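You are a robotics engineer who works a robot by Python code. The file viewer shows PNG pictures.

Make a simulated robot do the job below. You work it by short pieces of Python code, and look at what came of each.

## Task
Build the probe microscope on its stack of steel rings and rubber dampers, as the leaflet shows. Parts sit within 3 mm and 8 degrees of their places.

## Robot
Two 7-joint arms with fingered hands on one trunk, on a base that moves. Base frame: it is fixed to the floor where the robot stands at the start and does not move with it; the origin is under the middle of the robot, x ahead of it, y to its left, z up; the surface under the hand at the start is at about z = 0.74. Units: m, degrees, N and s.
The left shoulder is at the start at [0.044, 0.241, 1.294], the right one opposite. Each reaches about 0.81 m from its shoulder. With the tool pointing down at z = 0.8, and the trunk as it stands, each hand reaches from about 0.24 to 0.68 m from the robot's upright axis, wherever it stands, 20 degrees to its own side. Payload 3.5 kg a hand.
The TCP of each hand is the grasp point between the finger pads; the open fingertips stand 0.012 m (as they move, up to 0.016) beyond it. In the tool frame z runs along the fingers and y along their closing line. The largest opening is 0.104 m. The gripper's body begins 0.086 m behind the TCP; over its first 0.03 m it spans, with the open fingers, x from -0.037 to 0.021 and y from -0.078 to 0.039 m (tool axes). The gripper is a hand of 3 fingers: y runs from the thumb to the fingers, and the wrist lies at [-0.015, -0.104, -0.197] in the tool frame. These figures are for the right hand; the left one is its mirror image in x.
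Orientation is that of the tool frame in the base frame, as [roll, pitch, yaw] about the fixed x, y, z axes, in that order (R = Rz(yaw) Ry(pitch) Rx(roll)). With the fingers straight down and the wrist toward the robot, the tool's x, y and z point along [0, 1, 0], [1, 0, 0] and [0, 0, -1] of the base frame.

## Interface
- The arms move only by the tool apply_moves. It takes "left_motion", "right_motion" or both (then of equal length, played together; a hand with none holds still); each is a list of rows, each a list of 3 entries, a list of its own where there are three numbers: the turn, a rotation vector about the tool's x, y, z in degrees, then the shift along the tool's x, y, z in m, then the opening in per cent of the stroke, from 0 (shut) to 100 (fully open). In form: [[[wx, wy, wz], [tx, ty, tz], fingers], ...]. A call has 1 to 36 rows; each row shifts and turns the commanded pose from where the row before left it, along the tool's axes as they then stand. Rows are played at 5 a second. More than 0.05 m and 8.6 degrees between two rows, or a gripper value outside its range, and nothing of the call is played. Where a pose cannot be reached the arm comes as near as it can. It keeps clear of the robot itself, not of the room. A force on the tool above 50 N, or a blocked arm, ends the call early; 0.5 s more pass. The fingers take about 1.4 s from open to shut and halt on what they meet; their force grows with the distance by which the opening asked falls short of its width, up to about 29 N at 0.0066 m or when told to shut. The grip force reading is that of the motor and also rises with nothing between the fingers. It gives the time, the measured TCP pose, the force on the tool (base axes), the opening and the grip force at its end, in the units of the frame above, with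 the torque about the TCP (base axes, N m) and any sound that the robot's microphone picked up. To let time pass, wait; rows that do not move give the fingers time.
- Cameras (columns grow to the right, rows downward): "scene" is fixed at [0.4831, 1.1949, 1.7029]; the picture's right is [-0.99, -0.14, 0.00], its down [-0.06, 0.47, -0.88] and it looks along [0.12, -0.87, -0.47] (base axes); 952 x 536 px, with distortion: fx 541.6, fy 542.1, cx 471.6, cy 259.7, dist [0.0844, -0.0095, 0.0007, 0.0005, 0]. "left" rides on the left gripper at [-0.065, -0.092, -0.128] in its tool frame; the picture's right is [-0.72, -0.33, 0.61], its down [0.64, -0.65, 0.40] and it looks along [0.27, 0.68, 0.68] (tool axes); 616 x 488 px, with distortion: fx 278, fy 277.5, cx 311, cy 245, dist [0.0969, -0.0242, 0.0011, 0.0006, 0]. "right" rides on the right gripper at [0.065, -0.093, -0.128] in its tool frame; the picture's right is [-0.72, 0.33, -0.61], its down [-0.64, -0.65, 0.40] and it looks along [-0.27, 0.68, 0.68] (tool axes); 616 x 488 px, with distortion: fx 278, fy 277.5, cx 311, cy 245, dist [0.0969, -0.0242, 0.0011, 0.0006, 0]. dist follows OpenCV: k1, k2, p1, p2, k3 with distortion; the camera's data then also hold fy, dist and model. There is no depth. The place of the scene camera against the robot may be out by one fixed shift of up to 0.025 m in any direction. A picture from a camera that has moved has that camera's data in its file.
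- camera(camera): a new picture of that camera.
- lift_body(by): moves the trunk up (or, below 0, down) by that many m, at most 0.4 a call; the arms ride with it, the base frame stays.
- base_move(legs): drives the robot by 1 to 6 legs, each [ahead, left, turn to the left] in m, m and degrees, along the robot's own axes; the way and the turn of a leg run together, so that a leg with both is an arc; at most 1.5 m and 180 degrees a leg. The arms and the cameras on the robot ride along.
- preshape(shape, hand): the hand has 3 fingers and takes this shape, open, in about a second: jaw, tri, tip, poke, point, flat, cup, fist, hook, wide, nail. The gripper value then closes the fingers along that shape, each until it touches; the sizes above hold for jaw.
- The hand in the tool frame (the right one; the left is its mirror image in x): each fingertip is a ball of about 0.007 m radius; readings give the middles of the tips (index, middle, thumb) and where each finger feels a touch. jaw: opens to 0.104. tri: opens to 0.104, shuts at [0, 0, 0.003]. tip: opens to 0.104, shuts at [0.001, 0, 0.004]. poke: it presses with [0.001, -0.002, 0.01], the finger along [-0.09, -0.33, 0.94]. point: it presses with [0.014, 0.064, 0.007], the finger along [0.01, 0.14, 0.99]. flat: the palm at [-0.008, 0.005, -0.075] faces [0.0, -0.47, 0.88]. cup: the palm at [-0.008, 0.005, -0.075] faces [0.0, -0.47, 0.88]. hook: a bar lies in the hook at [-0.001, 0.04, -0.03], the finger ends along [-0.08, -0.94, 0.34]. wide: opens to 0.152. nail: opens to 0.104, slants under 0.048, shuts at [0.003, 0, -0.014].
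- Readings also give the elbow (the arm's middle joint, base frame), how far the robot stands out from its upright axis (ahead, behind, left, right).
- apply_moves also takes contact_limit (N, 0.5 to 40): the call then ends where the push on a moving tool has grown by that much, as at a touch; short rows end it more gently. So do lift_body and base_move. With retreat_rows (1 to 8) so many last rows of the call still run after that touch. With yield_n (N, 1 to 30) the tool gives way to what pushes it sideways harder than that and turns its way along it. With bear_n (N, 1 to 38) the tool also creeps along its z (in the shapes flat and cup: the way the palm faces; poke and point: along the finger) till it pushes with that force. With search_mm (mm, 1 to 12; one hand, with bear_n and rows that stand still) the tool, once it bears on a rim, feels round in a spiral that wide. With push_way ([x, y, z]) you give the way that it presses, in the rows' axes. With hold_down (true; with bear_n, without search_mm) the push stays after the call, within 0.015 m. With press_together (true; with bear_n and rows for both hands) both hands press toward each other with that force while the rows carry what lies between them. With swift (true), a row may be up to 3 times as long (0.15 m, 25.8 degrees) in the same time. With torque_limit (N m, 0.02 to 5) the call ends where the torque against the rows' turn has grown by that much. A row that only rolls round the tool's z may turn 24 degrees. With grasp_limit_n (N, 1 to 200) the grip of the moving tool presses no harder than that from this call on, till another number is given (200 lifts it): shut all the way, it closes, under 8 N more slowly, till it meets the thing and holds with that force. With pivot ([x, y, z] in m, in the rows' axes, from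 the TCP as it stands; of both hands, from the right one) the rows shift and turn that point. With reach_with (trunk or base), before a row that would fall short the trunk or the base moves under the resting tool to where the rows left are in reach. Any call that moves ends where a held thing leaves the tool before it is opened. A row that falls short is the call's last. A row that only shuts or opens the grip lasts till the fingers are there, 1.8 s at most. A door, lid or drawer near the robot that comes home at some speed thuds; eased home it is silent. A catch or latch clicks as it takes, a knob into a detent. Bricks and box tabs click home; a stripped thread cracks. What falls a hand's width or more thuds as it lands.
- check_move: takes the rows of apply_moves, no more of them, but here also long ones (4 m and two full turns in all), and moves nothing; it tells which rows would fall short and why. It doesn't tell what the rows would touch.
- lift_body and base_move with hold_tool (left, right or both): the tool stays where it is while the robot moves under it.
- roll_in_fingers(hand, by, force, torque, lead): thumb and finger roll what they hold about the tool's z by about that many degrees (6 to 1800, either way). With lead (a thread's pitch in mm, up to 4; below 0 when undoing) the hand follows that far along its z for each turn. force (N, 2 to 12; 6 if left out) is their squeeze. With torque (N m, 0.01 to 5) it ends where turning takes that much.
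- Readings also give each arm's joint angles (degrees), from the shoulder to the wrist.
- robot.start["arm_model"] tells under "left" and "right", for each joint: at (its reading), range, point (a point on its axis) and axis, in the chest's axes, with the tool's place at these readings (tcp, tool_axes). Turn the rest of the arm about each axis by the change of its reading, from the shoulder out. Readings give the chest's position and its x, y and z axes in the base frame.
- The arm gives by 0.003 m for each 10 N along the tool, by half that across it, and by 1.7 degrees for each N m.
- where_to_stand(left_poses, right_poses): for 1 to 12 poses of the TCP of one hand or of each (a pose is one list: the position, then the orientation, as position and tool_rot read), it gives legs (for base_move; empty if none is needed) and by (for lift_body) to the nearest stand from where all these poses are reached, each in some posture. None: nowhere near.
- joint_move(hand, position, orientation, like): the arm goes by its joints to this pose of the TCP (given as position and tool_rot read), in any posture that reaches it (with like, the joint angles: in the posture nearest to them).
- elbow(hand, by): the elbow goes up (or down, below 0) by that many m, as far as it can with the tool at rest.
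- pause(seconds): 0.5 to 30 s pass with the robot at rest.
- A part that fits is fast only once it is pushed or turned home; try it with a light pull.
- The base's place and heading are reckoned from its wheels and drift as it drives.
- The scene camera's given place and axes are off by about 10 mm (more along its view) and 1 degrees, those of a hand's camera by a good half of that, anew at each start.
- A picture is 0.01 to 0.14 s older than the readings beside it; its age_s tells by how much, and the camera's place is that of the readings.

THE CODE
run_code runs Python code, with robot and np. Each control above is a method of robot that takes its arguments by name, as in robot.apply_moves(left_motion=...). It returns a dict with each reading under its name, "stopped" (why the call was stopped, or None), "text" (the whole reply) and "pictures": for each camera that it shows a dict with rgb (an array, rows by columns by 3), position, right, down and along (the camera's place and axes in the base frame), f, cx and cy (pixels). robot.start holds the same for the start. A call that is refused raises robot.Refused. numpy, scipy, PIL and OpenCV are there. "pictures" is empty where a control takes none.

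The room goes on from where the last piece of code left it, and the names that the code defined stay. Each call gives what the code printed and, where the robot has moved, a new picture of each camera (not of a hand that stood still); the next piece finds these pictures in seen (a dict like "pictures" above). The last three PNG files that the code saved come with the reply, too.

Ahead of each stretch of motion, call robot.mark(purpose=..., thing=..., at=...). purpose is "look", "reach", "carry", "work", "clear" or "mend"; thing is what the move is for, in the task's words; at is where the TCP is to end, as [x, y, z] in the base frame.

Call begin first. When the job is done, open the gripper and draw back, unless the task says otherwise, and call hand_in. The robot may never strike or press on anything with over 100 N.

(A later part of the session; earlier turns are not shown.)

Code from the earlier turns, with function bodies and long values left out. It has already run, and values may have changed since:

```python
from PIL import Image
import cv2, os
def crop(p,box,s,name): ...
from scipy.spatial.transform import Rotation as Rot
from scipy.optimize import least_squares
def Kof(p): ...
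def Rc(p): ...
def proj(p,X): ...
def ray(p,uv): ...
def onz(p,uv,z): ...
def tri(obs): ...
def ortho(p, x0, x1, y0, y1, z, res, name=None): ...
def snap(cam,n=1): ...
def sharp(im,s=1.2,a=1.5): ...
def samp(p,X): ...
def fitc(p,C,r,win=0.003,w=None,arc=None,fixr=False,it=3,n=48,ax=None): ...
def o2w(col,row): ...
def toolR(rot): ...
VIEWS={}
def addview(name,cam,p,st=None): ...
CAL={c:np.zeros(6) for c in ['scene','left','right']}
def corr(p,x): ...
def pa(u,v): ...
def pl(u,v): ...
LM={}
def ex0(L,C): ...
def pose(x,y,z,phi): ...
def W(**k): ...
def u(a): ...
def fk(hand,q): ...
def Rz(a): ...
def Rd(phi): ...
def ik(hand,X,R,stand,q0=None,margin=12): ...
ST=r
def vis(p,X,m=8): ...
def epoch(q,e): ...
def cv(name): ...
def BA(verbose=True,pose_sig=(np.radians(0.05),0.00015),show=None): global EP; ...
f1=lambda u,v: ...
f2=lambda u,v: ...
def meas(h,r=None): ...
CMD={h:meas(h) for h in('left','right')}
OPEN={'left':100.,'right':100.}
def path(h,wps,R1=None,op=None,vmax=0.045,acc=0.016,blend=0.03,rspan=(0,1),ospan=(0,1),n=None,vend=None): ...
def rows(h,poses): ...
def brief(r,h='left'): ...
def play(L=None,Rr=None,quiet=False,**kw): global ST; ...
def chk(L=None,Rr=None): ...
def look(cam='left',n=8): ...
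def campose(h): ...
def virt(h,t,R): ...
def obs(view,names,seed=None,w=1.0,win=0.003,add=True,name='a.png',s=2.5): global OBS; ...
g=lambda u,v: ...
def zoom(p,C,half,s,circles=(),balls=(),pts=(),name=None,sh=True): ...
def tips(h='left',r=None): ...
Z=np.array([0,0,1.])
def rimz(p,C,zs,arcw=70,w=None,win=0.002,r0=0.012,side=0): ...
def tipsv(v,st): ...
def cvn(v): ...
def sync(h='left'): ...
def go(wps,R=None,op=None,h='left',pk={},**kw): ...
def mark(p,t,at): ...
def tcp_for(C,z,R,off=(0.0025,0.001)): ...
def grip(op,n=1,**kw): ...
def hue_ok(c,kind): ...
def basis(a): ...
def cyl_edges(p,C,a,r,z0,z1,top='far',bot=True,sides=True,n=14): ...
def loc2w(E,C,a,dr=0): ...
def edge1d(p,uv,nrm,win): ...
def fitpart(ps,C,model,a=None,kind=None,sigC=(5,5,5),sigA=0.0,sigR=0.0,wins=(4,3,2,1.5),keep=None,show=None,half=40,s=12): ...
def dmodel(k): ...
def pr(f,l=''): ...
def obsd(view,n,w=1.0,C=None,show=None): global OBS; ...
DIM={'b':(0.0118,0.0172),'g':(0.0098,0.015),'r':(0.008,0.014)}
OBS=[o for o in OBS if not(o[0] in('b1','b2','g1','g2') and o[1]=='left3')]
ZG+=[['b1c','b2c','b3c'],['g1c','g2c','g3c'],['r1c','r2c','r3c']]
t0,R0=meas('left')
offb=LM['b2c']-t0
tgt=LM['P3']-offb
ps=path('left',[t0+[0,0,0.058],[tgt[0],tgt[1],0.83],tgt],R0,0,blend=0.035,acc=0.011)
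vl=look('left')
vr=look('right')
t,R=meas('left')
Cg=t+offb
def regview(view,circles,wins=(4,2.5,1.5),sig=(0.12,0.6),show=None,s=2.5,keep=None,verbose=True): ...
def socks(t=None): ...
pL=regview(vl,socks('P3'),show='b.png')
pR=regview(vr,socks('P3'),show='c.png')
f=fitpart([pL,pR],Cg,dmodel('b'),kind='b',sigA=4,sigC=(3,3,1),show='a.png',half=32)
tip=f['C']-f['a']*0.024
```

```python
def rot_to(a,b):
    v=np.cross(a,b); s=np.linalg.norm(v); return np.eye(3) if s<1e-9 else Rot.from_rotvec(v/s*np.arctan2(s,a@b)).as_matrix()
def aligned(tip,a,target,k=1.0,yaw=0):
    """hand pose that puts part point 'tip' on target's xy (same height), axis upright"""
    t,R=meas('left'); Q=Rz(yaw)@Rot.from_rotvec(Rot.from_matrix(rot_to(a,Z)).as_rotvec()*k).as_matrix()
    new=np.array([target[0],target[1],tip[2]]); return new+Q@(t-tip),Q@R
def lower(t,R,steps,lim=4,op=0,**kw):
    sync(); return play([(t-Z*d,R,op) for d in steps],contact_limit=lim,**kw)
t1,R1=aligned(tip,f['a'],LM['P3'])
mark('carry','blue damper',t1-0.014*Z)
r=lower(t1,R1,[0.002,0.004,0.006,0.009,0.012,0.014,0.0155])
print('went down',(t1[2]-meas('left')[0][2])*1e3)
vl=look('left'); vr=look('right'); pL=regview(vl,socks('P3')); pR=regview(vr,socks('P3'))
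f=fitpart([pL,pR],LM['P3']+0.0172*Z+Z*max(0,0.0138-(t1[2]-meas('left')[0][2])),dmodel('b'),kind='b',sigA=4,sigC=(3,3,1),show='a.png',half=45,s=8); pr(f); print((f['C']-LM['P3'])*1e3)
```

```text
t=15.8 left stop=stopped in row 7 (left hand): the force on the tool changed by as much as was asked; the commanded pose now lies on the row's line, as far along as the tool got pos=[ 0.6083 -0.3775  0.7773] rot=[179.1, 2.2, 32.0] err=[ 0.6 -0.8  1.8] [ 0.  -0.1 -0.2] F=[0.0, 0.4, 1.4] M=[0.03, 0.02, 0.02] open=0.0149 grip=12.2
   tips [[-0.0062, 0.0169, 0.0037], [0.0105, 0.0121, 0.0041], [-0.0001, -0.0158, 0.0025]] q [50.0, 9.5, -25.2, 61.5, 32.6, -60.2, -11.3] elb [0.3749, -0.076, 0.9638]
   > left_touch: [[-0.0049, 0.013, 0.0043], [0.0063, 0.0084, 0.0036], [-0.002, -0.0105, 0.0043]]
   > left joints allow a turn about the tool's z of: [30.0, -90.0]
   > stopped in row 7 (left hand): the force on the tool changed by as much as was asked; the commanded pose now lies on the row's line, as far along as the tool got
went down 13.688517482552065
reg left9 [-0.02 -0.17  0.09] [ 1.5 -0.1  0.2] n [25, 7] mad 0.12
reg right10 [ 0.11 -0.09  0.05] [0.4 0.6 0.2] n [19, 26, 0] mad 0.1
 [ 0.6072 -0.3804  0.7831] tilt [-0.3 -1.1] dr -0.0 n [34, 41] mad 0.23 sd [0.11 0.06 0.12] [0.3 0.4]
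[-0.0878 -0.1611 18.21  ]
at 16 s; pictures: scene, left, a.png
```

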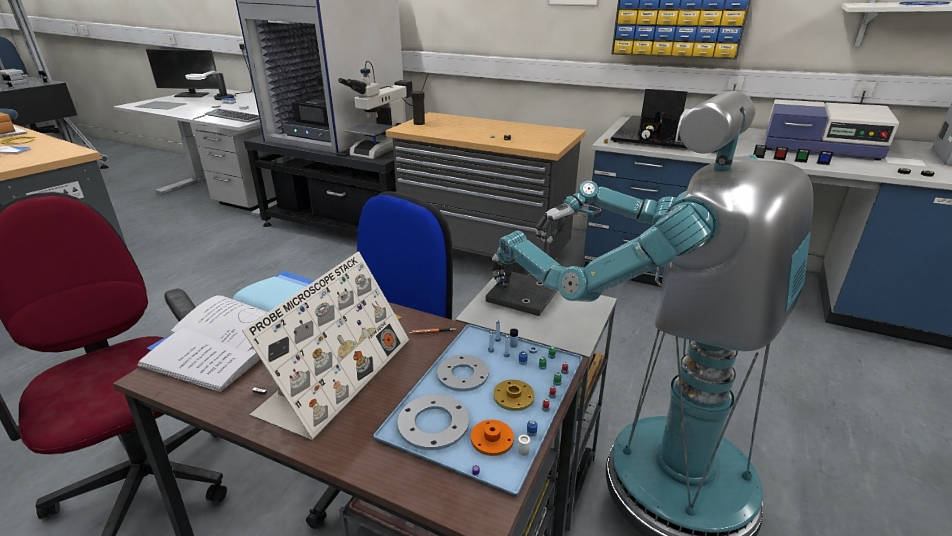

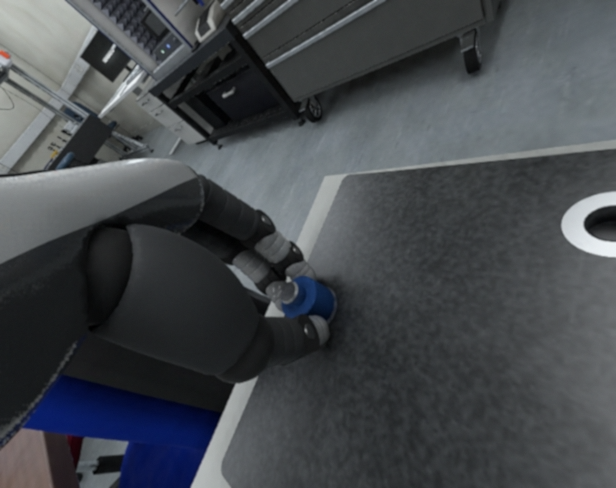

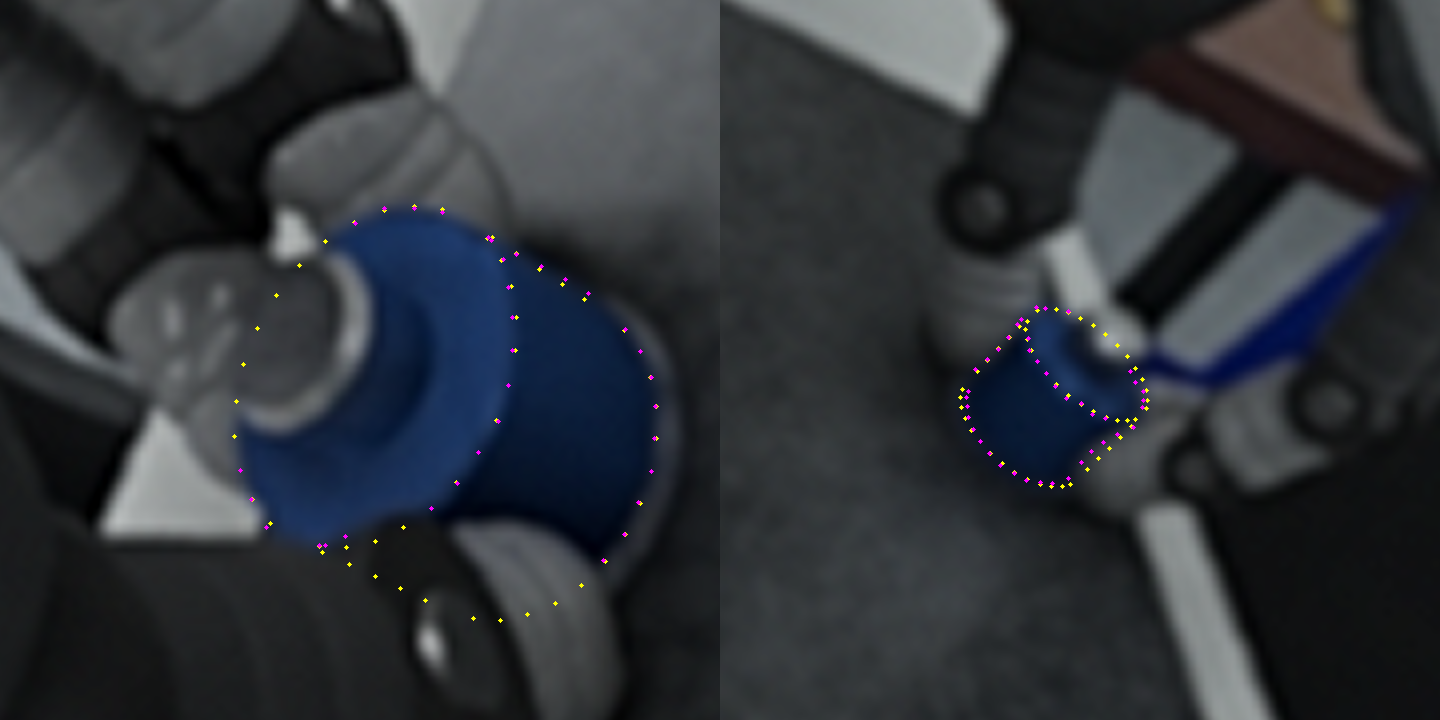

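```python
t,R=meas('left')
ys=np.arange(-0.11,0.08,0.0002); zs=np.arange(-0.16,0.03,0.0002); Y,Zz=np.meshgrid(ys,zs)
X=np.c_[np.full(Y.size,-0.008),Y.ravel(),Zz.ravel()]@R.T+t; uv=proj(pR,X).astype(np.float32)
im=cv2.remap((255*(pR['rgb']/255.)**0.6).astype(np.uint8),uv[:,0].reshape(Y.shape),uv[:,1].reshape(Y.shape),cv2.INTER_CUBIC)
for y in np.arange(-0.1,0.08,0.02):
    c=int((y+0.11)/0.0002); cv2.line(im,(c,0),(c,950),(255,255,0),1); cv2.putText(im,f'{y*1e3:.0f}',(c+2,12),0,0.5,(255,255,0))
for z in np.arange(-0.14,0.03,0.02):
    c=int((z+0.16)/0.0002); cv2.line(im,(0,c),(950,c),(255,255,0),1); cv2.putText(im,f'{z*1e3:.0f}',(2,c-2),0,0.5,(255,255,0))
Image.fromarray(im).save('a.png')
print({n:LM[n].round(4) for n in['p1','p2','p3','k','r1','r2','r3','g3']})
```

```text
{'p1': array([ 0.6079, -0.0358,  0.8124]), 'p2': array([ 0.595 , -0.0902,  0.8124]), 'p3': array([ 0.5621, -0.0214,  0.8124]), 'k': array([ 0.5468, -0.0707,  0.7952]), 'r1': array([0.4014, 0.0244, 0.7751]), 'r2': array([0.4321, 0.1236, 0.7751]), 'r3': array([0.447 , 0.1726, 0.7751]), 'g3': array([0.4204, 0.0727, 0.7775])}
at 16 s; pictures: a.png
```

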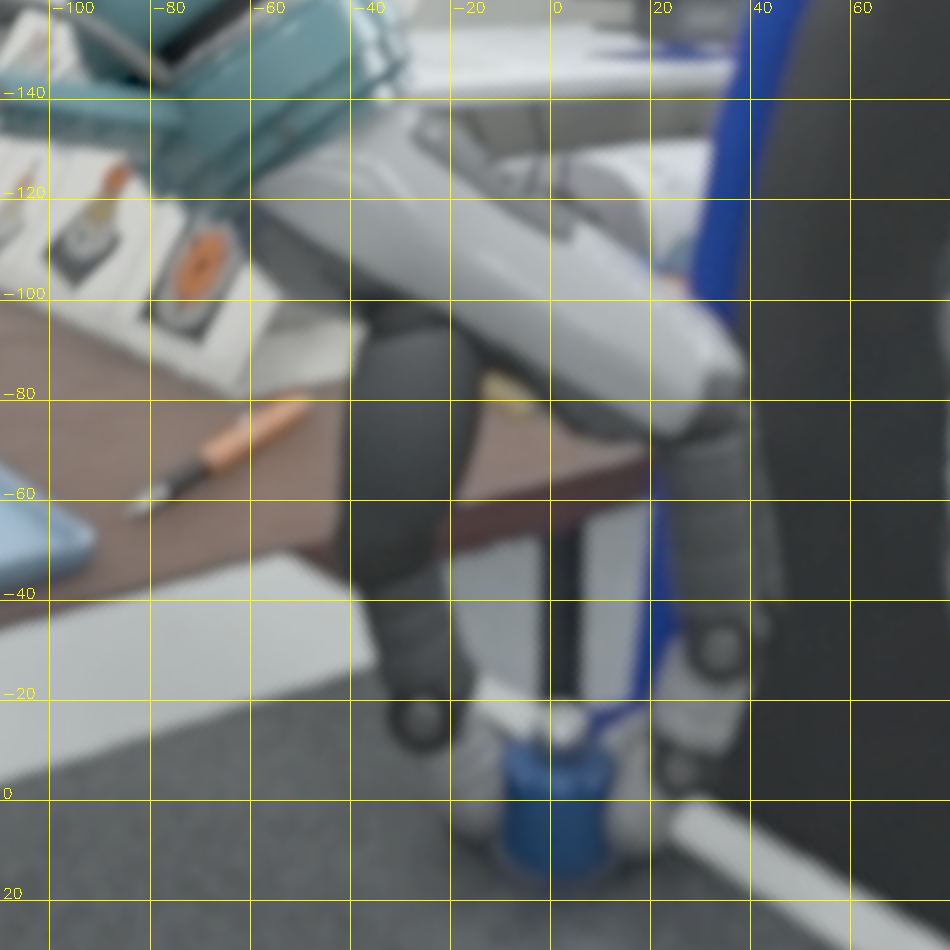

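```python
def handballs(op):
    yt=0.0075+0.052*op/100; B=[]
    for x in(-0.0055,0.012):
        ch=[(x,yt,0.003,0.008),(x,yt+0.009*(1-op/150),-0.007,0.0085),(x,0.034+0.6*(yt-0.017),-0.03,0.0095),(x,0.029,-0.078,0.011)]; B+=[np.array(a)+(np.array(b)-a)*u for a,b in zip(ch,ch[1:]) for u in np.linspace(0,1,5)]
    ch=[(0,-yt,0.002,0.0085),(0,-yt-0.008*(1-op/150),-0.016,0.0095),(0,-0.031-0.5*(yt-0.016),-0.05,0.013),(0,-0.026,-0.09,0.014)]; B+=[np.array(a)+(np.array(b)-a)*u for a,b in zip(ch,ch[1:]) for u in np.linspace(0,1,5)]
    B+=[(0.003,0.01,-0.09,0.02),(-0.065,-0.092,-0.128,0.03),(0.015,-0.104,-0.197,0.055),(0,-0.06,-0.14,0.04)]
    return np.array(B)
b3=onz(cv('scene'),[460+870/12-.5,400+255/12-.5],0.7795)[0]; LM['b3']=b3
wt_=onz(cv('scene'),[460+771/12-.5,400+468/12-.5],0.787)[0]; vi_=onz(cv('scene'),[460+190/12-.5,400+817/12-.5],0.759)[0]
OB={n:(*LM[n][:2],0.006,0.813) for n in['p1','p2','p3']}; OB['k']=(*LM['k'][:2],0.012,0.796)
for n in['b1','b3','g1','g2','g3','r1','r2','r3']: c=LM.get(n+'c',LM[n]); OB[n]=(*c[:2],DIM[n[0]][0]+0.001,0.779)
cen=lambda ns:np.mean([LM[n] for n in ns],0)
OB['B']=(*cen(['Bi1','Bi2','Bi3'])[:2],0.084,0.755); OB['S']=(*cen(['Si1','Si2','Si3'])[:2],0.069,0.755); OB['Y']=(*cen(['Yi1','Yi2','Yi3'])[:2],0.053,0.755); OB['Yh']=(*OB['Y'][:2],0.019,0.768)
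OB['O']=(*LM['Oc'][:2],0.051,0.755); OB['Oh']=(*LM['Oc'][:2],0.019,0.776); OB['w']=(*wt_[:2],0.013,0.79); OB['v']=(*vi_[:2],0.009,0.761)
OB['d3']=(*LM['P3'][:2],0.012,0.79)
def clear(t,R,op,skip=(),k=3):
    B=handballs(op); X=B[:,:3]@R.T+t; out=[]
    for n,(x,y,r,z) in OB.items():
        if n in skip: continue
        dr=np.hypot(X[:,0]-x,X[:,1]-y)-r; dz=X[:,2]-z
        d=np.where((dr>0)|(dz>0),np.hypot(np.maximum(dr,0),np.maximum(dz,0)),np.maximum(dr,dz))-B[:,3]; out.append((round(float(d.min())*1e3,1),n))
    return sorted(out)[:k]
def clearpath(ps,skip=()):
    best={}
    prev=(*CMD['left'],OPEN['left'])
    for q in ps:
        for u in(0.33,0.66,1):
            for d,n in clear(prev[0]+(q[0]-prev[0])*u,q[1],prev[2]+(q[2]-prev[2])*u,skip,9): best[n]=min(best.get(n,1e9),d)
        prev=q
    return sorted((d,n) for n,d in best.items())[:4]
print(OB)
for ph in(-50,-60,-70,-80,-90,-100): R=Rd(ph); print(ph,clear(tcp_for(LM['b1c'],0.767,R,(0.0035,0.001)),R,42,['b1']))
```

```text
{'p1': (np.float64(0.6079270100557939), np.float64(-0.03577850172103703), 0.006, 0.813), 'p2': (np.float64(0.5949665649119773), np.float64(-0.09020065103399885), 0.006, 0.813), 'p3': (np.float64(0.5620744724835639), np.float64(-0.021377599614468206), 0.006, 0.813), 'k': (np.float64(0.5467820717614255), np.float64(-0.07072206816854232), 0.012, 0.796), 'b1': (np.float64(0.5149226352118845), np.float64(0.0014036167395333036), 0.012799999999999999, 0.779), 'b3': (np.float64(0.4771925969533352), np.float64(0.2545954191325791), 0.012799999999999999, 0.779), 'g1': (np.float64(0.46042450080333297), np.float64(0.014136089317999699), 0.0108, 0.779), 'g2': (np.float64(0.4362586494432405), np.float64(-0.03666515860219214), 0.0108, 0.779), 'g3': (np.float64(0.42035325552913655), np.float64(0.07267891536040315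), 0.0108, 0.779), 'r1': (np.float64(0.40141696821126444), np.float64(0.02435312017680485), 0.009000000000000001, 0.779), 'r2': (np.float64(0.43210243882040783), np.float64(0.12357401988754059), 0.009000000000000001, 0.779), 'r3': (np.float64(0.44702306885548765), np.float64(0.1726076441465446), 0.009000000000000001, 0.779), 'B': (np.float64(0.7115133209480612), np.float64(0.25774214591895206), 0.084, 0.755), 'S': (np.float64(0.6714810098982854), np.float64(0.07399703048036076), 0.069, 0.755), 'Y': (np.float64(0.5292805723321035), np.float64(0.13991738950834692), 0.053, 0.755), 'Yh': (np.float64(0.5292805723321035), np.float64(0.13991738950834692), 0.019, 0.768), 'O': (np.float64(0.5664466887928572), np.float64(0.2877814716198984), 0.051, 0.755), 'Oh': (np.float64(0.5664466887928572), np.float64(0.2877814716198984), 0.019, 0.776), 'w': (np.float64(0.49243382137703373), np.float64(0.3181416220632267), 0.013, 0.79), 'v': (np.float64(0.5903097473049215), np.float64(0.3871081256495903), 0.009, 0.761), 'd3': (np.float64(0.6072624768397374), np.float64(-0.3802187784415702), 0.012, 0.79)}
-50 [(-0.6, 'p3'), (11.4, 'g1'), (16.1, 'k')]
-60 [(5.6, 'p3'), (16.5, 'k'), (17.4, 'g1')]
-70 [(12.1, 'p3'), (16.9, 'k'), (23.5, 'g1')]
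-80 [(16.1, 'k'), (18.8, 'p3'), (29.4, 'g1')]
-90 [(17.9, 'k'), (25.0, 'p3'), (34.7, 'g1')]
-100 [(21.9, 'k'), (30.2, 'p3'), (37.6, 'g1')]
at 16 s; pictures: none, as the robot has not moved
```

```python
def brief(r,h='left'):
    p,R=meas(h,r); dp=(p-CMD[h][0])*1e3; dr=np.degrees(Rot.from_matrix(R@CMD[h][1].T).as_rotvec())
    print(f"t={r['time_s']} {h} stop={r['stopped']} pos={p} rot={r[h+'_tool_rot']} err={dp.round(1)} {dr.round(1)} F={r[h+'_force']} M={r[h+'_moment']} open={r[h+'_opening']} grip={r[h+'_finger_force']}")
    print('   tips',r[h+'_fingertips'],'q',r[h+'_joint angles'],'elb',r[h+'_elbow'])
    std=('time_s','left_position','left_tool_rot','left_force:','left_moment','left_opening','left_finger_force','left_shape','left_fingertips','left_joint','left_elbow','right_','trunk','robot x','stands','chest','stopped in','left joints','right joints')
    for l in r['text'].split('\n'):
        if not l.startswith(std): print('   >',l)
def release(thing,op):
    sync(); t,R=CMD['left']; mark('clear',thing,t+0.04*Z); return grip(op,quiet=True)
def reach(thing,t,R,op,zfly,skip=(),via=(),dry=False,**pk):
    t0=CMD['left'][0]; k=dict(blend=0.035,acc=0.012,vend=0.009,rspan=(0.1,0.8),ospan=(0.15,0.7)); k.update(pk)
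    ps=path('left',[[t0[0],t0[1],max(zfly,t0[2]+0.035)],*via,[t[0],t[1],zfly],t],R,op,**k); c=clearpath(ps,skip); print(len(ps),'rows, clearance',c)
    if dry: chk(ps); return ps
    assert c[0][0]>2; mark('reach',thing,t); return play(ps)
release('blue damper',42)
R=Rd(-70); t=tcp_for(LM['b1c'],0.767,R,(0.0035,0.001))
r=reach('blue damper',t,R,42,0.855,skip=['b1'])
v=look(); f=obsd(v,'b1',show='a.png'); tt,RR=meas('left'); print('in tool',RR.T@(f['C']-tt))
```

```text
16 rows, clearance [(7.8, 'd3'), (12.1, 'p3'), (16.9, 'k'), (23.5, 'g1')]
t=21.1 left stop=None pos=[0.5124 0.0026 0.7663] rot=[180.0, -0.1, 19.6] err=[ 1.1  1.5 -0.7] [ 0.  -0.1 -0.4] F=[0.0, 0.1, 0.1] M=[0.03, -0.02, 0.0] open=0.0419 grip=0.1
   tips [[-0.0056, 0.0288, 0.0041], [0.0109, 0.0292, 0.0037], [-0.0001, -0.0299, 0.0031]] q [-14.0, 46.2, 19.0, 105.4, 75.0, -64.3, -46.8] elb [0.2376, 0.2226, 0.9752]
b1 left11 [0.5155 0.0025 0.7719] tilt [-0.  0.] dr -0.02 n [45] mad 0.21 sd [0.24 0.16 0.29] [0. 0.]
in tool [ 0.0029  0.0012 -0.0056]
at 21 s; pictures: scene, left, a.png
```

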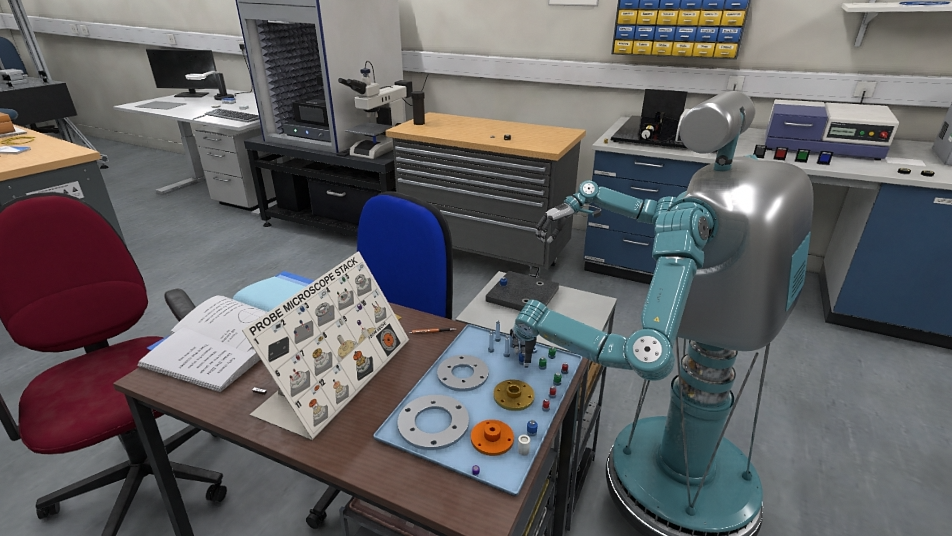

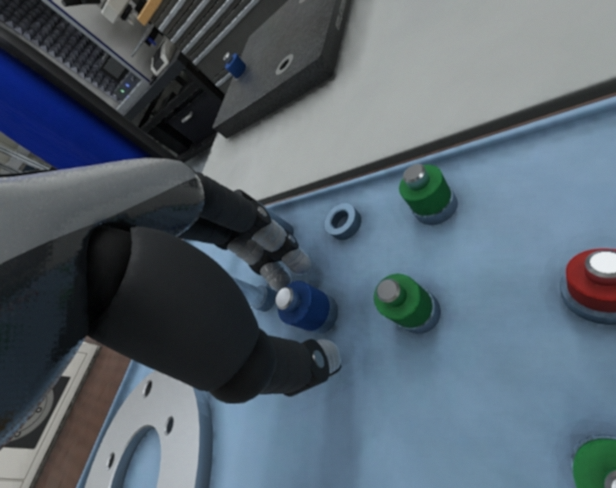

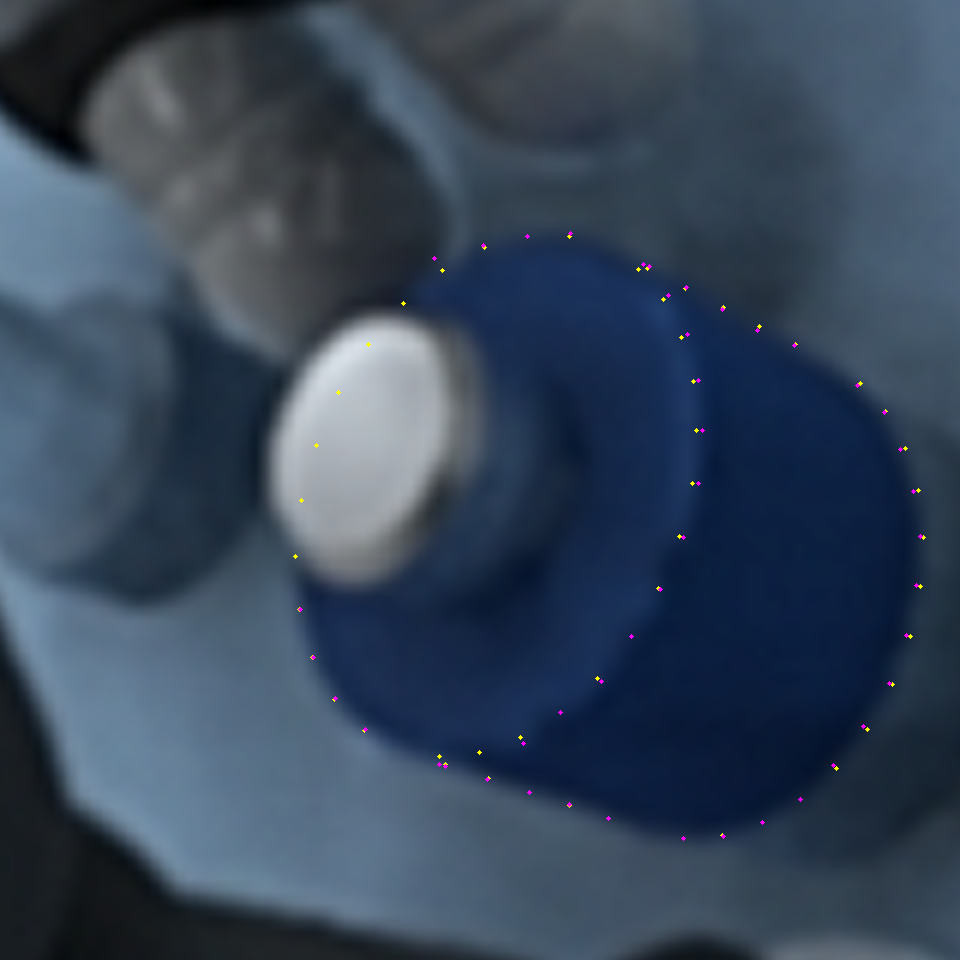

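```python
for n in['g1','g2']: obsd(v,n)
obs(v,['P1','So2','Si1','Si3'],name=None)
def carry(thing,C,target,ztop,R,zfly,skip=(),via=(),**pk):
    """C: world point on the held part; brings it over target at height ztop"""
    sync(); t0,R0=CMD['left']; loc=R0.T@(C-t0); t=np.array([target[0],target[1],ztop])-R@loc
    k=dict(blend=0.03,acc=0.011,vend=0.009,rspan=(0.15,0.85)); k.update(pk)
    ps=path('left',[[t0[0],t0[1],max(zfly,t0[2]+0.05)],*via,[t[0],t[1],max(zfly,t[2]+0.02)],t],R,OPEN['left'],**k); c=clearpath(ps,skip); print(len(ps),'rows, clearance',c); assert c[0][0]>2
    mark('carry',thing,t-0.012*Z); r=play(ps); t,R=meas('left'); return t+R@loc
r=grip(0,grasp_limit_n=12); OB.pop('b1')
Cg=carry('blue damper',f['C'],LM['P2'],LM['P2'][2]+0.018+0.013,Rd(-65),0.835)
def both(circ,showR=None,showL=None):
    vl=look('left'); vr=look('right'); return regview(vl,circ,show=showL),regview(vr,circ,show=showR)
pL,pR=both(socks('P2')[:2])
f=fitpart([pL,pR],Cg,dmodel('b'),kind='b',sigA=4,sigC=(3,3,1),show='a.png',half=45,s=8); pr(f)
tip=f['C']-f['a']*0.024; print('to socket',((LM['P2']-tip)*1e3).round(2))
```

```text
g1 left11 [0.4612 0.0154 0.7701] tilt [-0.  0.] dr 0.02 n [46] mad 0.15 sd [0.1  0.12 0.29] [0. 0.]
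g2 left11 [ 0.4371 -0.0352  0.77  ] tilt [-0.  0.] dr -0.02 n [44] mad 0.13 sd [0.04 0.25 0.29] [0. 0.]
P1 left11 [ 0.5255 -0.2845  0.7649] d [0.5 2. ] dia 26.7 mad 0.38 47
So2 left11 [0.6838 0.0199 0.7546] d [-0.1  1.4] dia 8.72 mad 0.2 40
Si1 left11 [0.7117 0.0621 0.7546] d [1.2 0.3] dia 8.58 mad 0.16 34
Si3 left11 [0.6413 0.0477 0.7546] d [-0.1  1.4] dia 7.21 mad 0.15 39
t=22.8 left stop=None pos=[0.5117 0.0012 0.7673] rot=[180.0, -0.1, 19.6] err=[0.4 0.1 0.3] [ 0.  -0.1 -0.4] F=[0.3, -1.4, -0.6] M=[-0.01, 0.01, 0.01] open=0.0149 grip=11.6
   tips [[-0.0058, 0.0141, 0.0055], [0.0115, 0.0139, 0.0042], [0.0004, -0.018, 0.0029]] q [-14.0, 46.2, 19.0, 105.5, 74.9, -64.3, -46.6] elb [0.2376, 0.2226, 0.9752]
   > left_mean force: [0.12, -0.78, 0.29]
   > left_touch: [[-0.0035, 0.0098, 0.0048], [0.008, 0.0097, 0.0046], [-0.0007, -0.0117, 0.0027]]
16 rows, clearance [(13.7, 'p3'), (26.4, 'g1'), (30.0, 'k'), (59.2, 'g2')]
t=26.5 left stop=None pos=[ 0.4823 -0.4072  0.7915] rot=[-179.7, 0.2, 25.1] err=[ 0.8 -1.1  0.2] [0.2 0.3 0.1] F=[-0.1, 0.1, 0.3] M=[0.01, 0.0, 0.0] open=0.0138 grip=11.7
   tips [[-0.0057, 0.0136, 0.0055], [0.0115, 0.0139, 0.0042], [0.0004, -0.018, 0.0029]] q [43.4, 13.3, -41.8, 87.5, 28.2, -68.7, 7.5] elb [0.3545, -0.0491, 0.9417]
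   > left_touch: [[-0.0034, 0.0102, 0.005], [0.0081, 0.0102, 0.0034], [0.0014, -0.0122, 0.0027]]
reg left12 [ 0.03 -0.09  0.03] [ 0.7  0.3 -0.3] n [23] mad 0.07
reg right13 [ 0.1  -0.09  0.07] [0.4 0.6 0.2] n [9, 18] mad 0.07
 [ 0.4851 -0.4049  0.7963] tilt [-1.3 -2.1] dr -0.0 n [25, 30] mad 0.16 sd [0.07 0.06 0.1 ] [0.3 0.4]
to socket [-0.54 -0.51 -7.48]
at 27 s; pictures: scene, left, a.png
```

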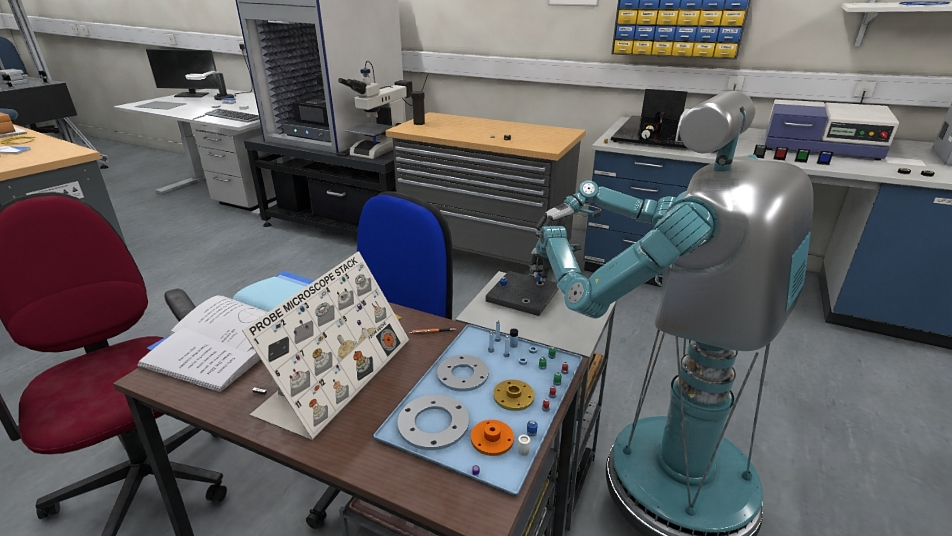

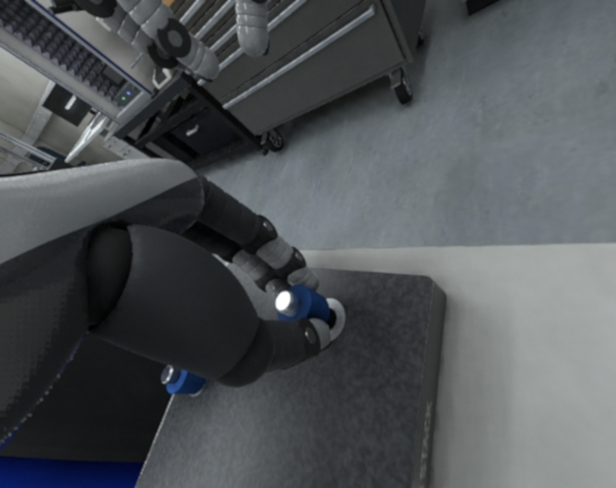

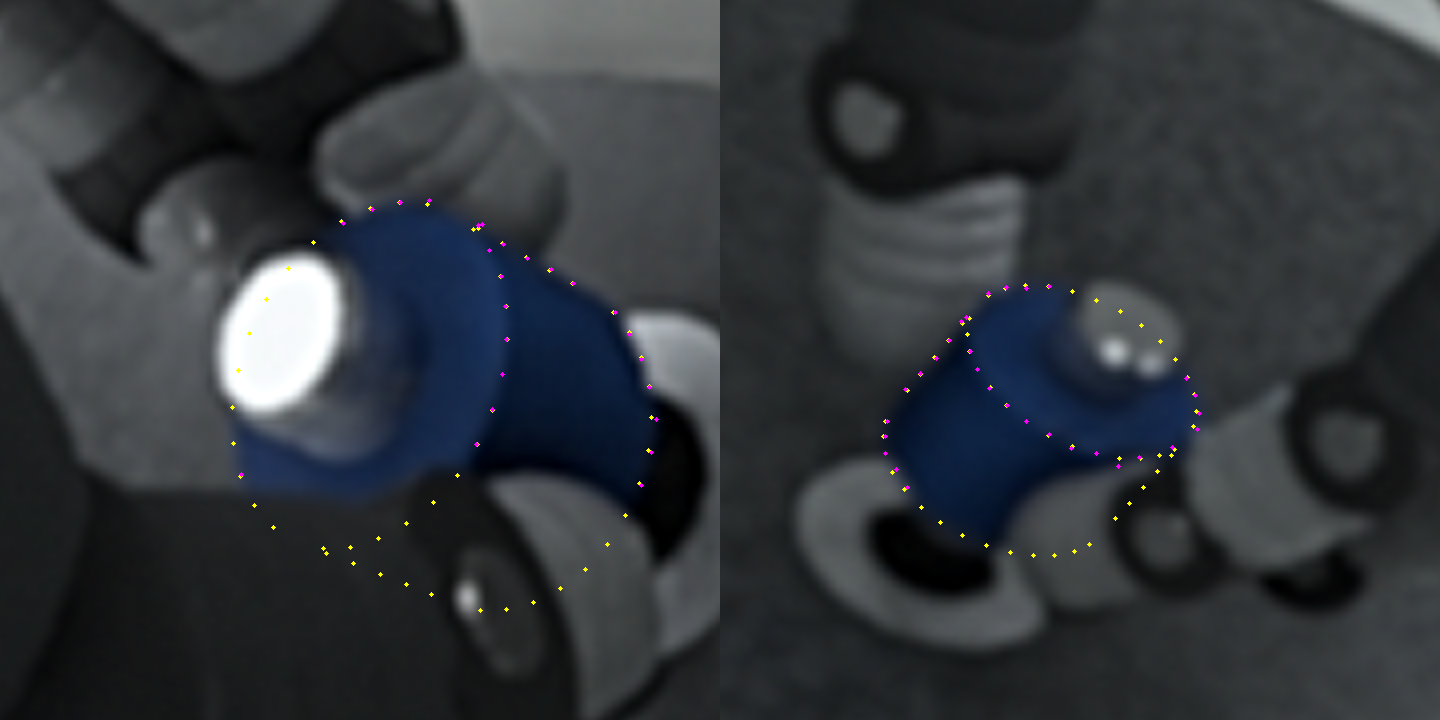

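```python
def debias(f,b=(-0.3,-1.0)):
    a=f['a']-np.radians([b[0],b[1],0]); return a/np.linalg.norm(a)
def seat(thing,C,a,h,stud,target,lim=4,k=1.0,over=0.0015,mid=None):
    """C top-centre of body, h body height, stud length; target = hole centre on the surface"""
    tip=C-a*(h+stud*0.7); t1,R1=aligned(tip,a,target,k); d=C[2]-h-target[2]; gap=d-stud
    steps=[gap*0.35,gap*0.65]+list(np.linspace(gap*0.9,d+over,max(3,int(np.ceil((d+over-gap*0.9)/0.003))+1)))
    mark('carry',thing,t1-d*Z); r=lower(t1,R1,steps,lim); print('expected',round(d*1e3,1),'went down',round((t1[2]-meas('left')[0][2])*1e3,1)); return d-(t1[2]-meas('left')[0][2])
rest=seat('blue damper',f['C'],debias(f),0.018,0.007,LM['P2'])
pL,pR=both(socks('P1')[:2])
f=fitpart([pL,pR],LM['P2']+(0.018+max(rest,0))*Z,dmodel('b'),kind='b',sigA=4,sigC=(3,3,1),show='a.png',half=45,s=8); pr(f); print((f['C']-LM['P2'])*1e3)
```

```text
t=28.3 left stop=stopped in row 6 (left hand): the force on the tool changed by as much as was asked; the commanded pose now lies on the row's line, as far along as the tool got pos=[ 0.4838 -0.4064  0.7837] rot=[179.4, 1.4, 25.5] err=[1.6 0.5 7.1] [-0.2 -0.3  0.4] F=[-1.3, -0.1, 0.2] M=[-0.01, 0.02, 0.04] open=0.0144 grip=11.9
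   tips [[-0.0057, 0.0136, 0.0055], [0.0115, 0.0139, 0.0042], [0.0004, -0.018, 0.0029]] q [42.4, 13.5, -41.2, 86.8, 28.7, -66.5, 7.2] elb [0.3484, -0.0437, 0.9367]
   > left_touch: [[-0.0036, 0.0108, 0.0048], [0.0084, 0.0094, 0.0037], [0.0007, -0.0132, 0.0029]]
expected 13.5 went down 7.9
reg left14 [-0.01  0.   -0.  ] [-0.  -0.1  0. ] n [20] mad 0.07
reg right15 [ 0.11 -0.09  0.05] [0.3 0.5 0.2] n [9, 14] mad 0.08
 [ 0.4859 -0.4042  0.789 ] tilt [ 0.1 -0.9] dr -0.0 n [25, 36] mad 0.23 sd [0.08 0.06 0.1 ] [0.3 0.4]
[ 0.7075  0.2774 24.125 ]
at 28 s; pictures: scene, left, a.png
```

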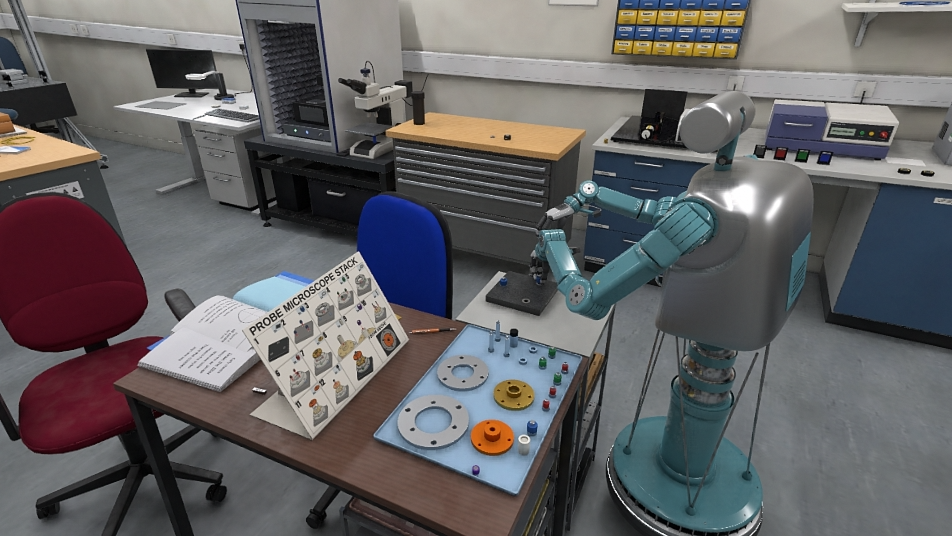

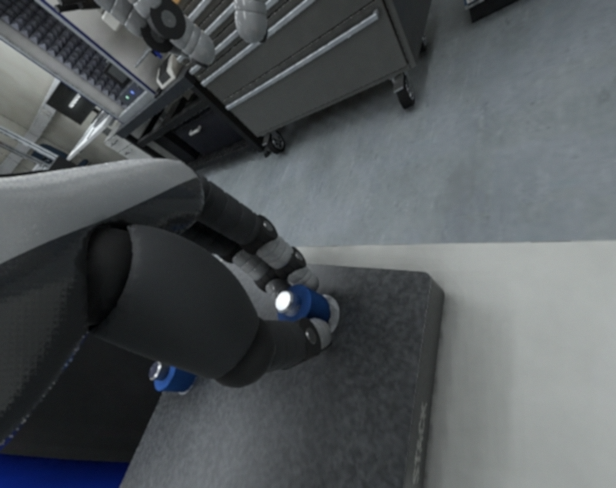

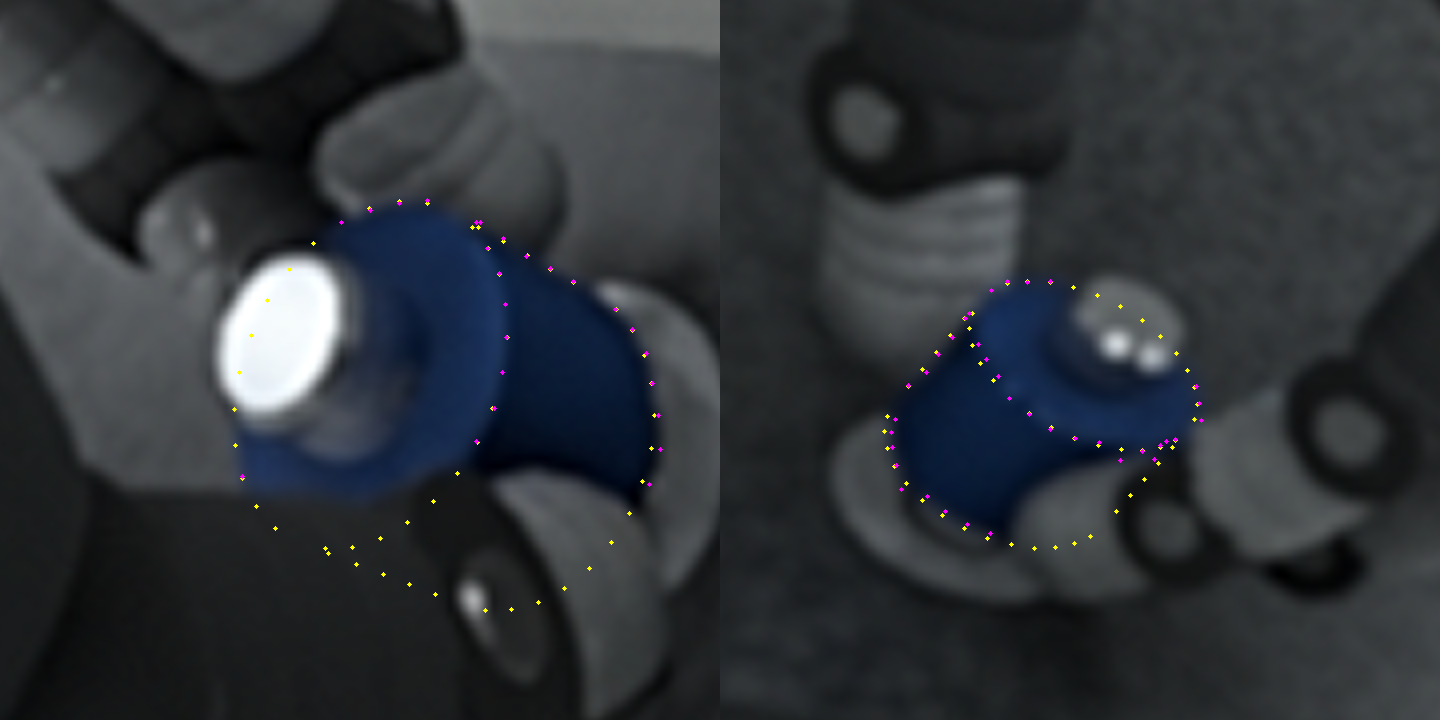

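```python
t,R=meas('left'); t1=t+[-0.001,-0.0004,0]
r=lower(t1,R,[0.0,0.0015,0.0035,0.0055,0.0075],lim=5); print('down',(t[2]-meas('left')[0][2])*1e3)
pL,pR=both(socks('P1')[:2])
f=fitpart([pL,pR],LM['P2']+(0.0241-(t[2]-meas('left')[0][2]))*Z,dmodel('b'),kind='b',sigA=4,sigC=(3,3,1),show='a.png',half=45,s=8); pr(f); print((f['C']-LM['P2'])*1e3)
```

```text
t=29.7 left stop=None pos=[ 0.4808 -0.4067  0.7771] rot=[179.4, 1.4, 25.5] err=[-2.   0.1  0.9] [0. 0. 0.] F=[0.6, -0.1, 0.0] M=[-0.01, 0.0, 0.0] open=0.0146 grip=12.1
   tips [[-0.0064, 0.0128, 0.0047], [0.0115, 0.0139, 0.0042], [0.0002, -0.0181, 0.0026]] q [41.8, 13.4, -41.4, 86.3, 28.2, -65.6, 7.1] elb [0.3513, -0.0406, 0.9321]
   > left_touch: [[-0.0055, 0.0088, 0.0052], [0.0078, 0.0104, 0.0037], [0.0027, -0.0126, 0.0038]]
down 6.599999999999939
reg left16 [-0.01 -0.01  0.  ] [ 0.1 -0.1 -0. ] n [4] mad 0.99
reg right17 [ 0.12 -0.1   0.05] [0.3 0.5 0.3] n [5, 2] mad 0.15
 [ 0.4842 -0.4045  0.7833] tilt [-3.4 -1.5] dr -0.0 n [11, 35] mad 0.2 sd [0.09 0.08 0.12] [0.5 0.6]
[-0.961   0.0639 18.4706]
at 30 s; pictures: scene, left, a.png
```

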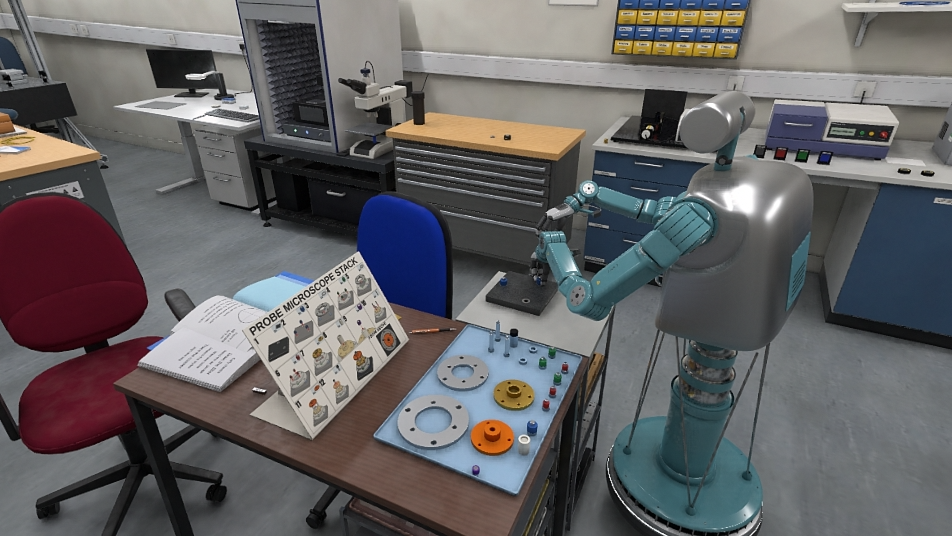

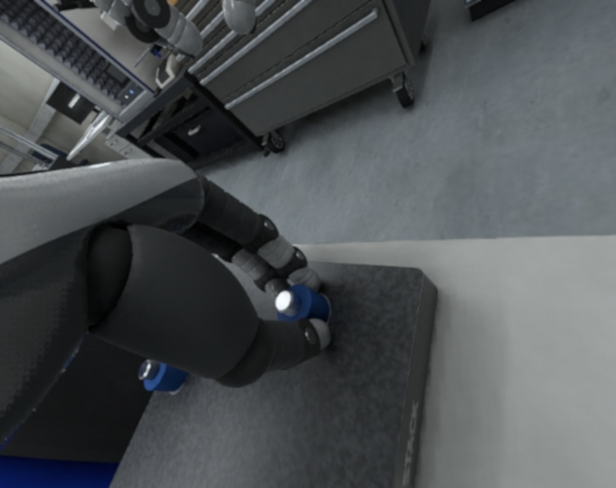

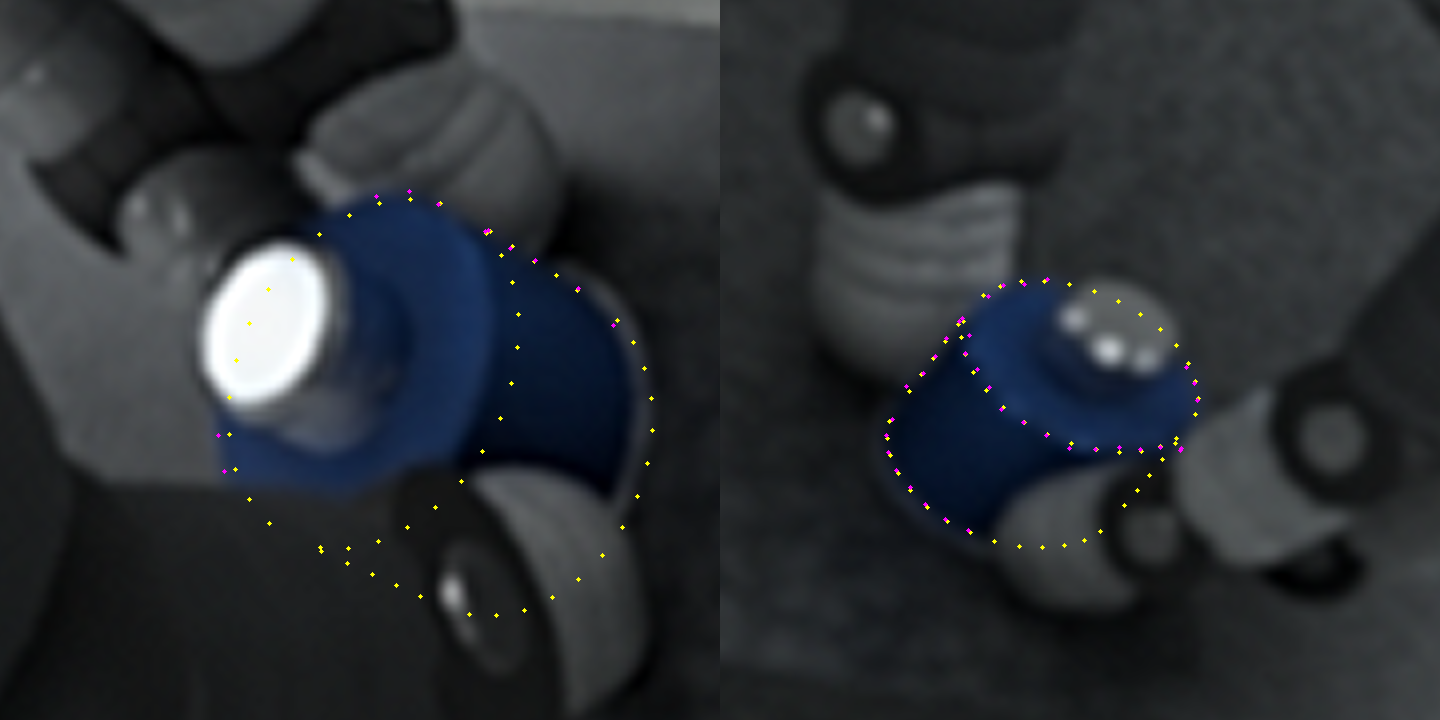

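```python
OB['d2']=(*LM['P2'][:2],0.012,0.79)
for ph in(0,-15,-30,-45): R=Rd(ph); print(ph,clear(tcp_for(LM['b3'],0.767,R,(0.003,0.001)),R,42,['b3']))
release('blue damper',42)
R=Rd(-12); t=tcp_for(LM['b3'],0.825,R,(0.003,0.001))
ps=reach('blue damper',t,R,44,0.865,skip=['b3'],via=[[0.50,-0.05,0.865]],dry=True)
```

```text
0 [(9.1, 'O'), (30.2, 'Oh'), (35.1, 'w')]
-15 [(10.8, 'O'), (34.1, 'Oh'), (41.8, 'Y')]
-30 [(14.9, 'O'), (36.4, 'Y'), (41.3, 'Oh')]
-45 [(20.8, 'O'), (33.5, 'Y'), (35.4, 'w')]
22 rows, clearance [(9.1, 'd2'), (47.9, 'p3'), (51.2, 'w'), (57.8, 'Oh')]
every row is in reach
left fingertips at the last pose, as now bent (base frame): [[0.507, 0.241, 0.821], [0.51, 0.258, 0.821], [0.448, 0.26, 0.822]]
at 31 s; pictures: scene, left
```

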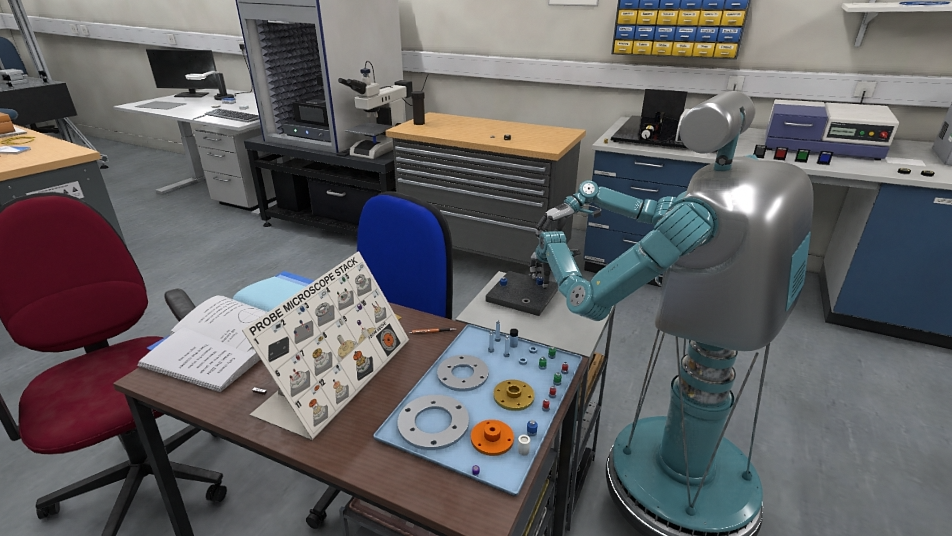

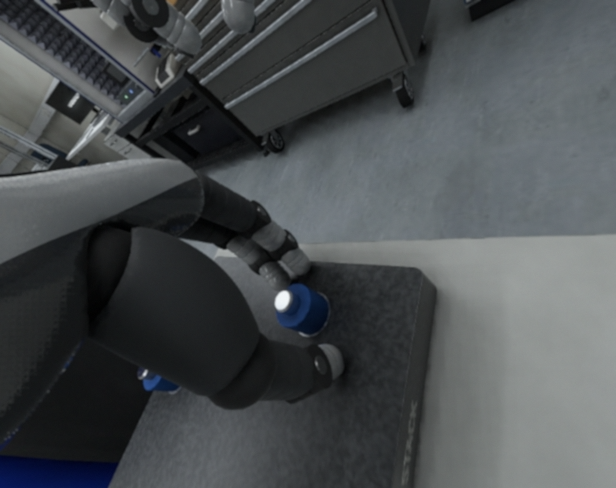

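```python
def sync(h='left',k=None):
    t,R=meas(h); p,Q=CMD[h]
    if k is None: k=1.0 if (np.linalg.norm(t-p)>0.004) else 0.35
    CMD[h]=(p+k*(t-p),Rot.from_rotvec(Rot.from_matrix(R@Q.T).as_rotvec()*k).as_matrix()@Q)
def rel(t1,R1):
    """a pose worked out from the measured pose -> the same step from the commanded pose"""
    t,R=meas('left'); p,Q=CMD['left']; return p+(t1-t),R1@R.T@Q
def lower(t,R,steps,lim=4,op=0,**kw):
    t,R=rel(t,R); return play([(t-Z*d,R,op) for d in steps],contact_limit=lim,**kw)
r=reach('blue damper',t,R,44,0.865,skip=['b3'],via=[[0.50,-0.05,0.865]],rspan=(0.3,0.9))
v=look(n=12); crop(VIEWS[v]['p'],(0,0,616,488),2.5,'a.png'); print(v)
```

```text
22 rows, clearance [(9.1, 'd2'), (48.2, 'p3'), (51.2, 'w'), (57.8, 'Oh')]
t=35.9 left stop=None pos=[0.4801 0.2519 0.8237] rot=[-179.8, -0.1, 77.6] err=[ 4.5  0.  -1.3] [ 0.1  0.2 -0.4] F=[-0.2, -0.7, -0.1] M=[0.05, 0.02, 0.02] open=0.0453 grip=0.1
   tips [[-0.0051, 0.0299, 0.0038], [0.0118, 0.0293, 0.0044], [0.0001, -0.0294, 0.0034]] q [-41.9, 31.8, 62.2, 107.8, 68.2, -60.5, -17.9] elb [0.1073, 0.2522, 1.0117]
left18
at 36 s; pictures: scene, left, a.png
```

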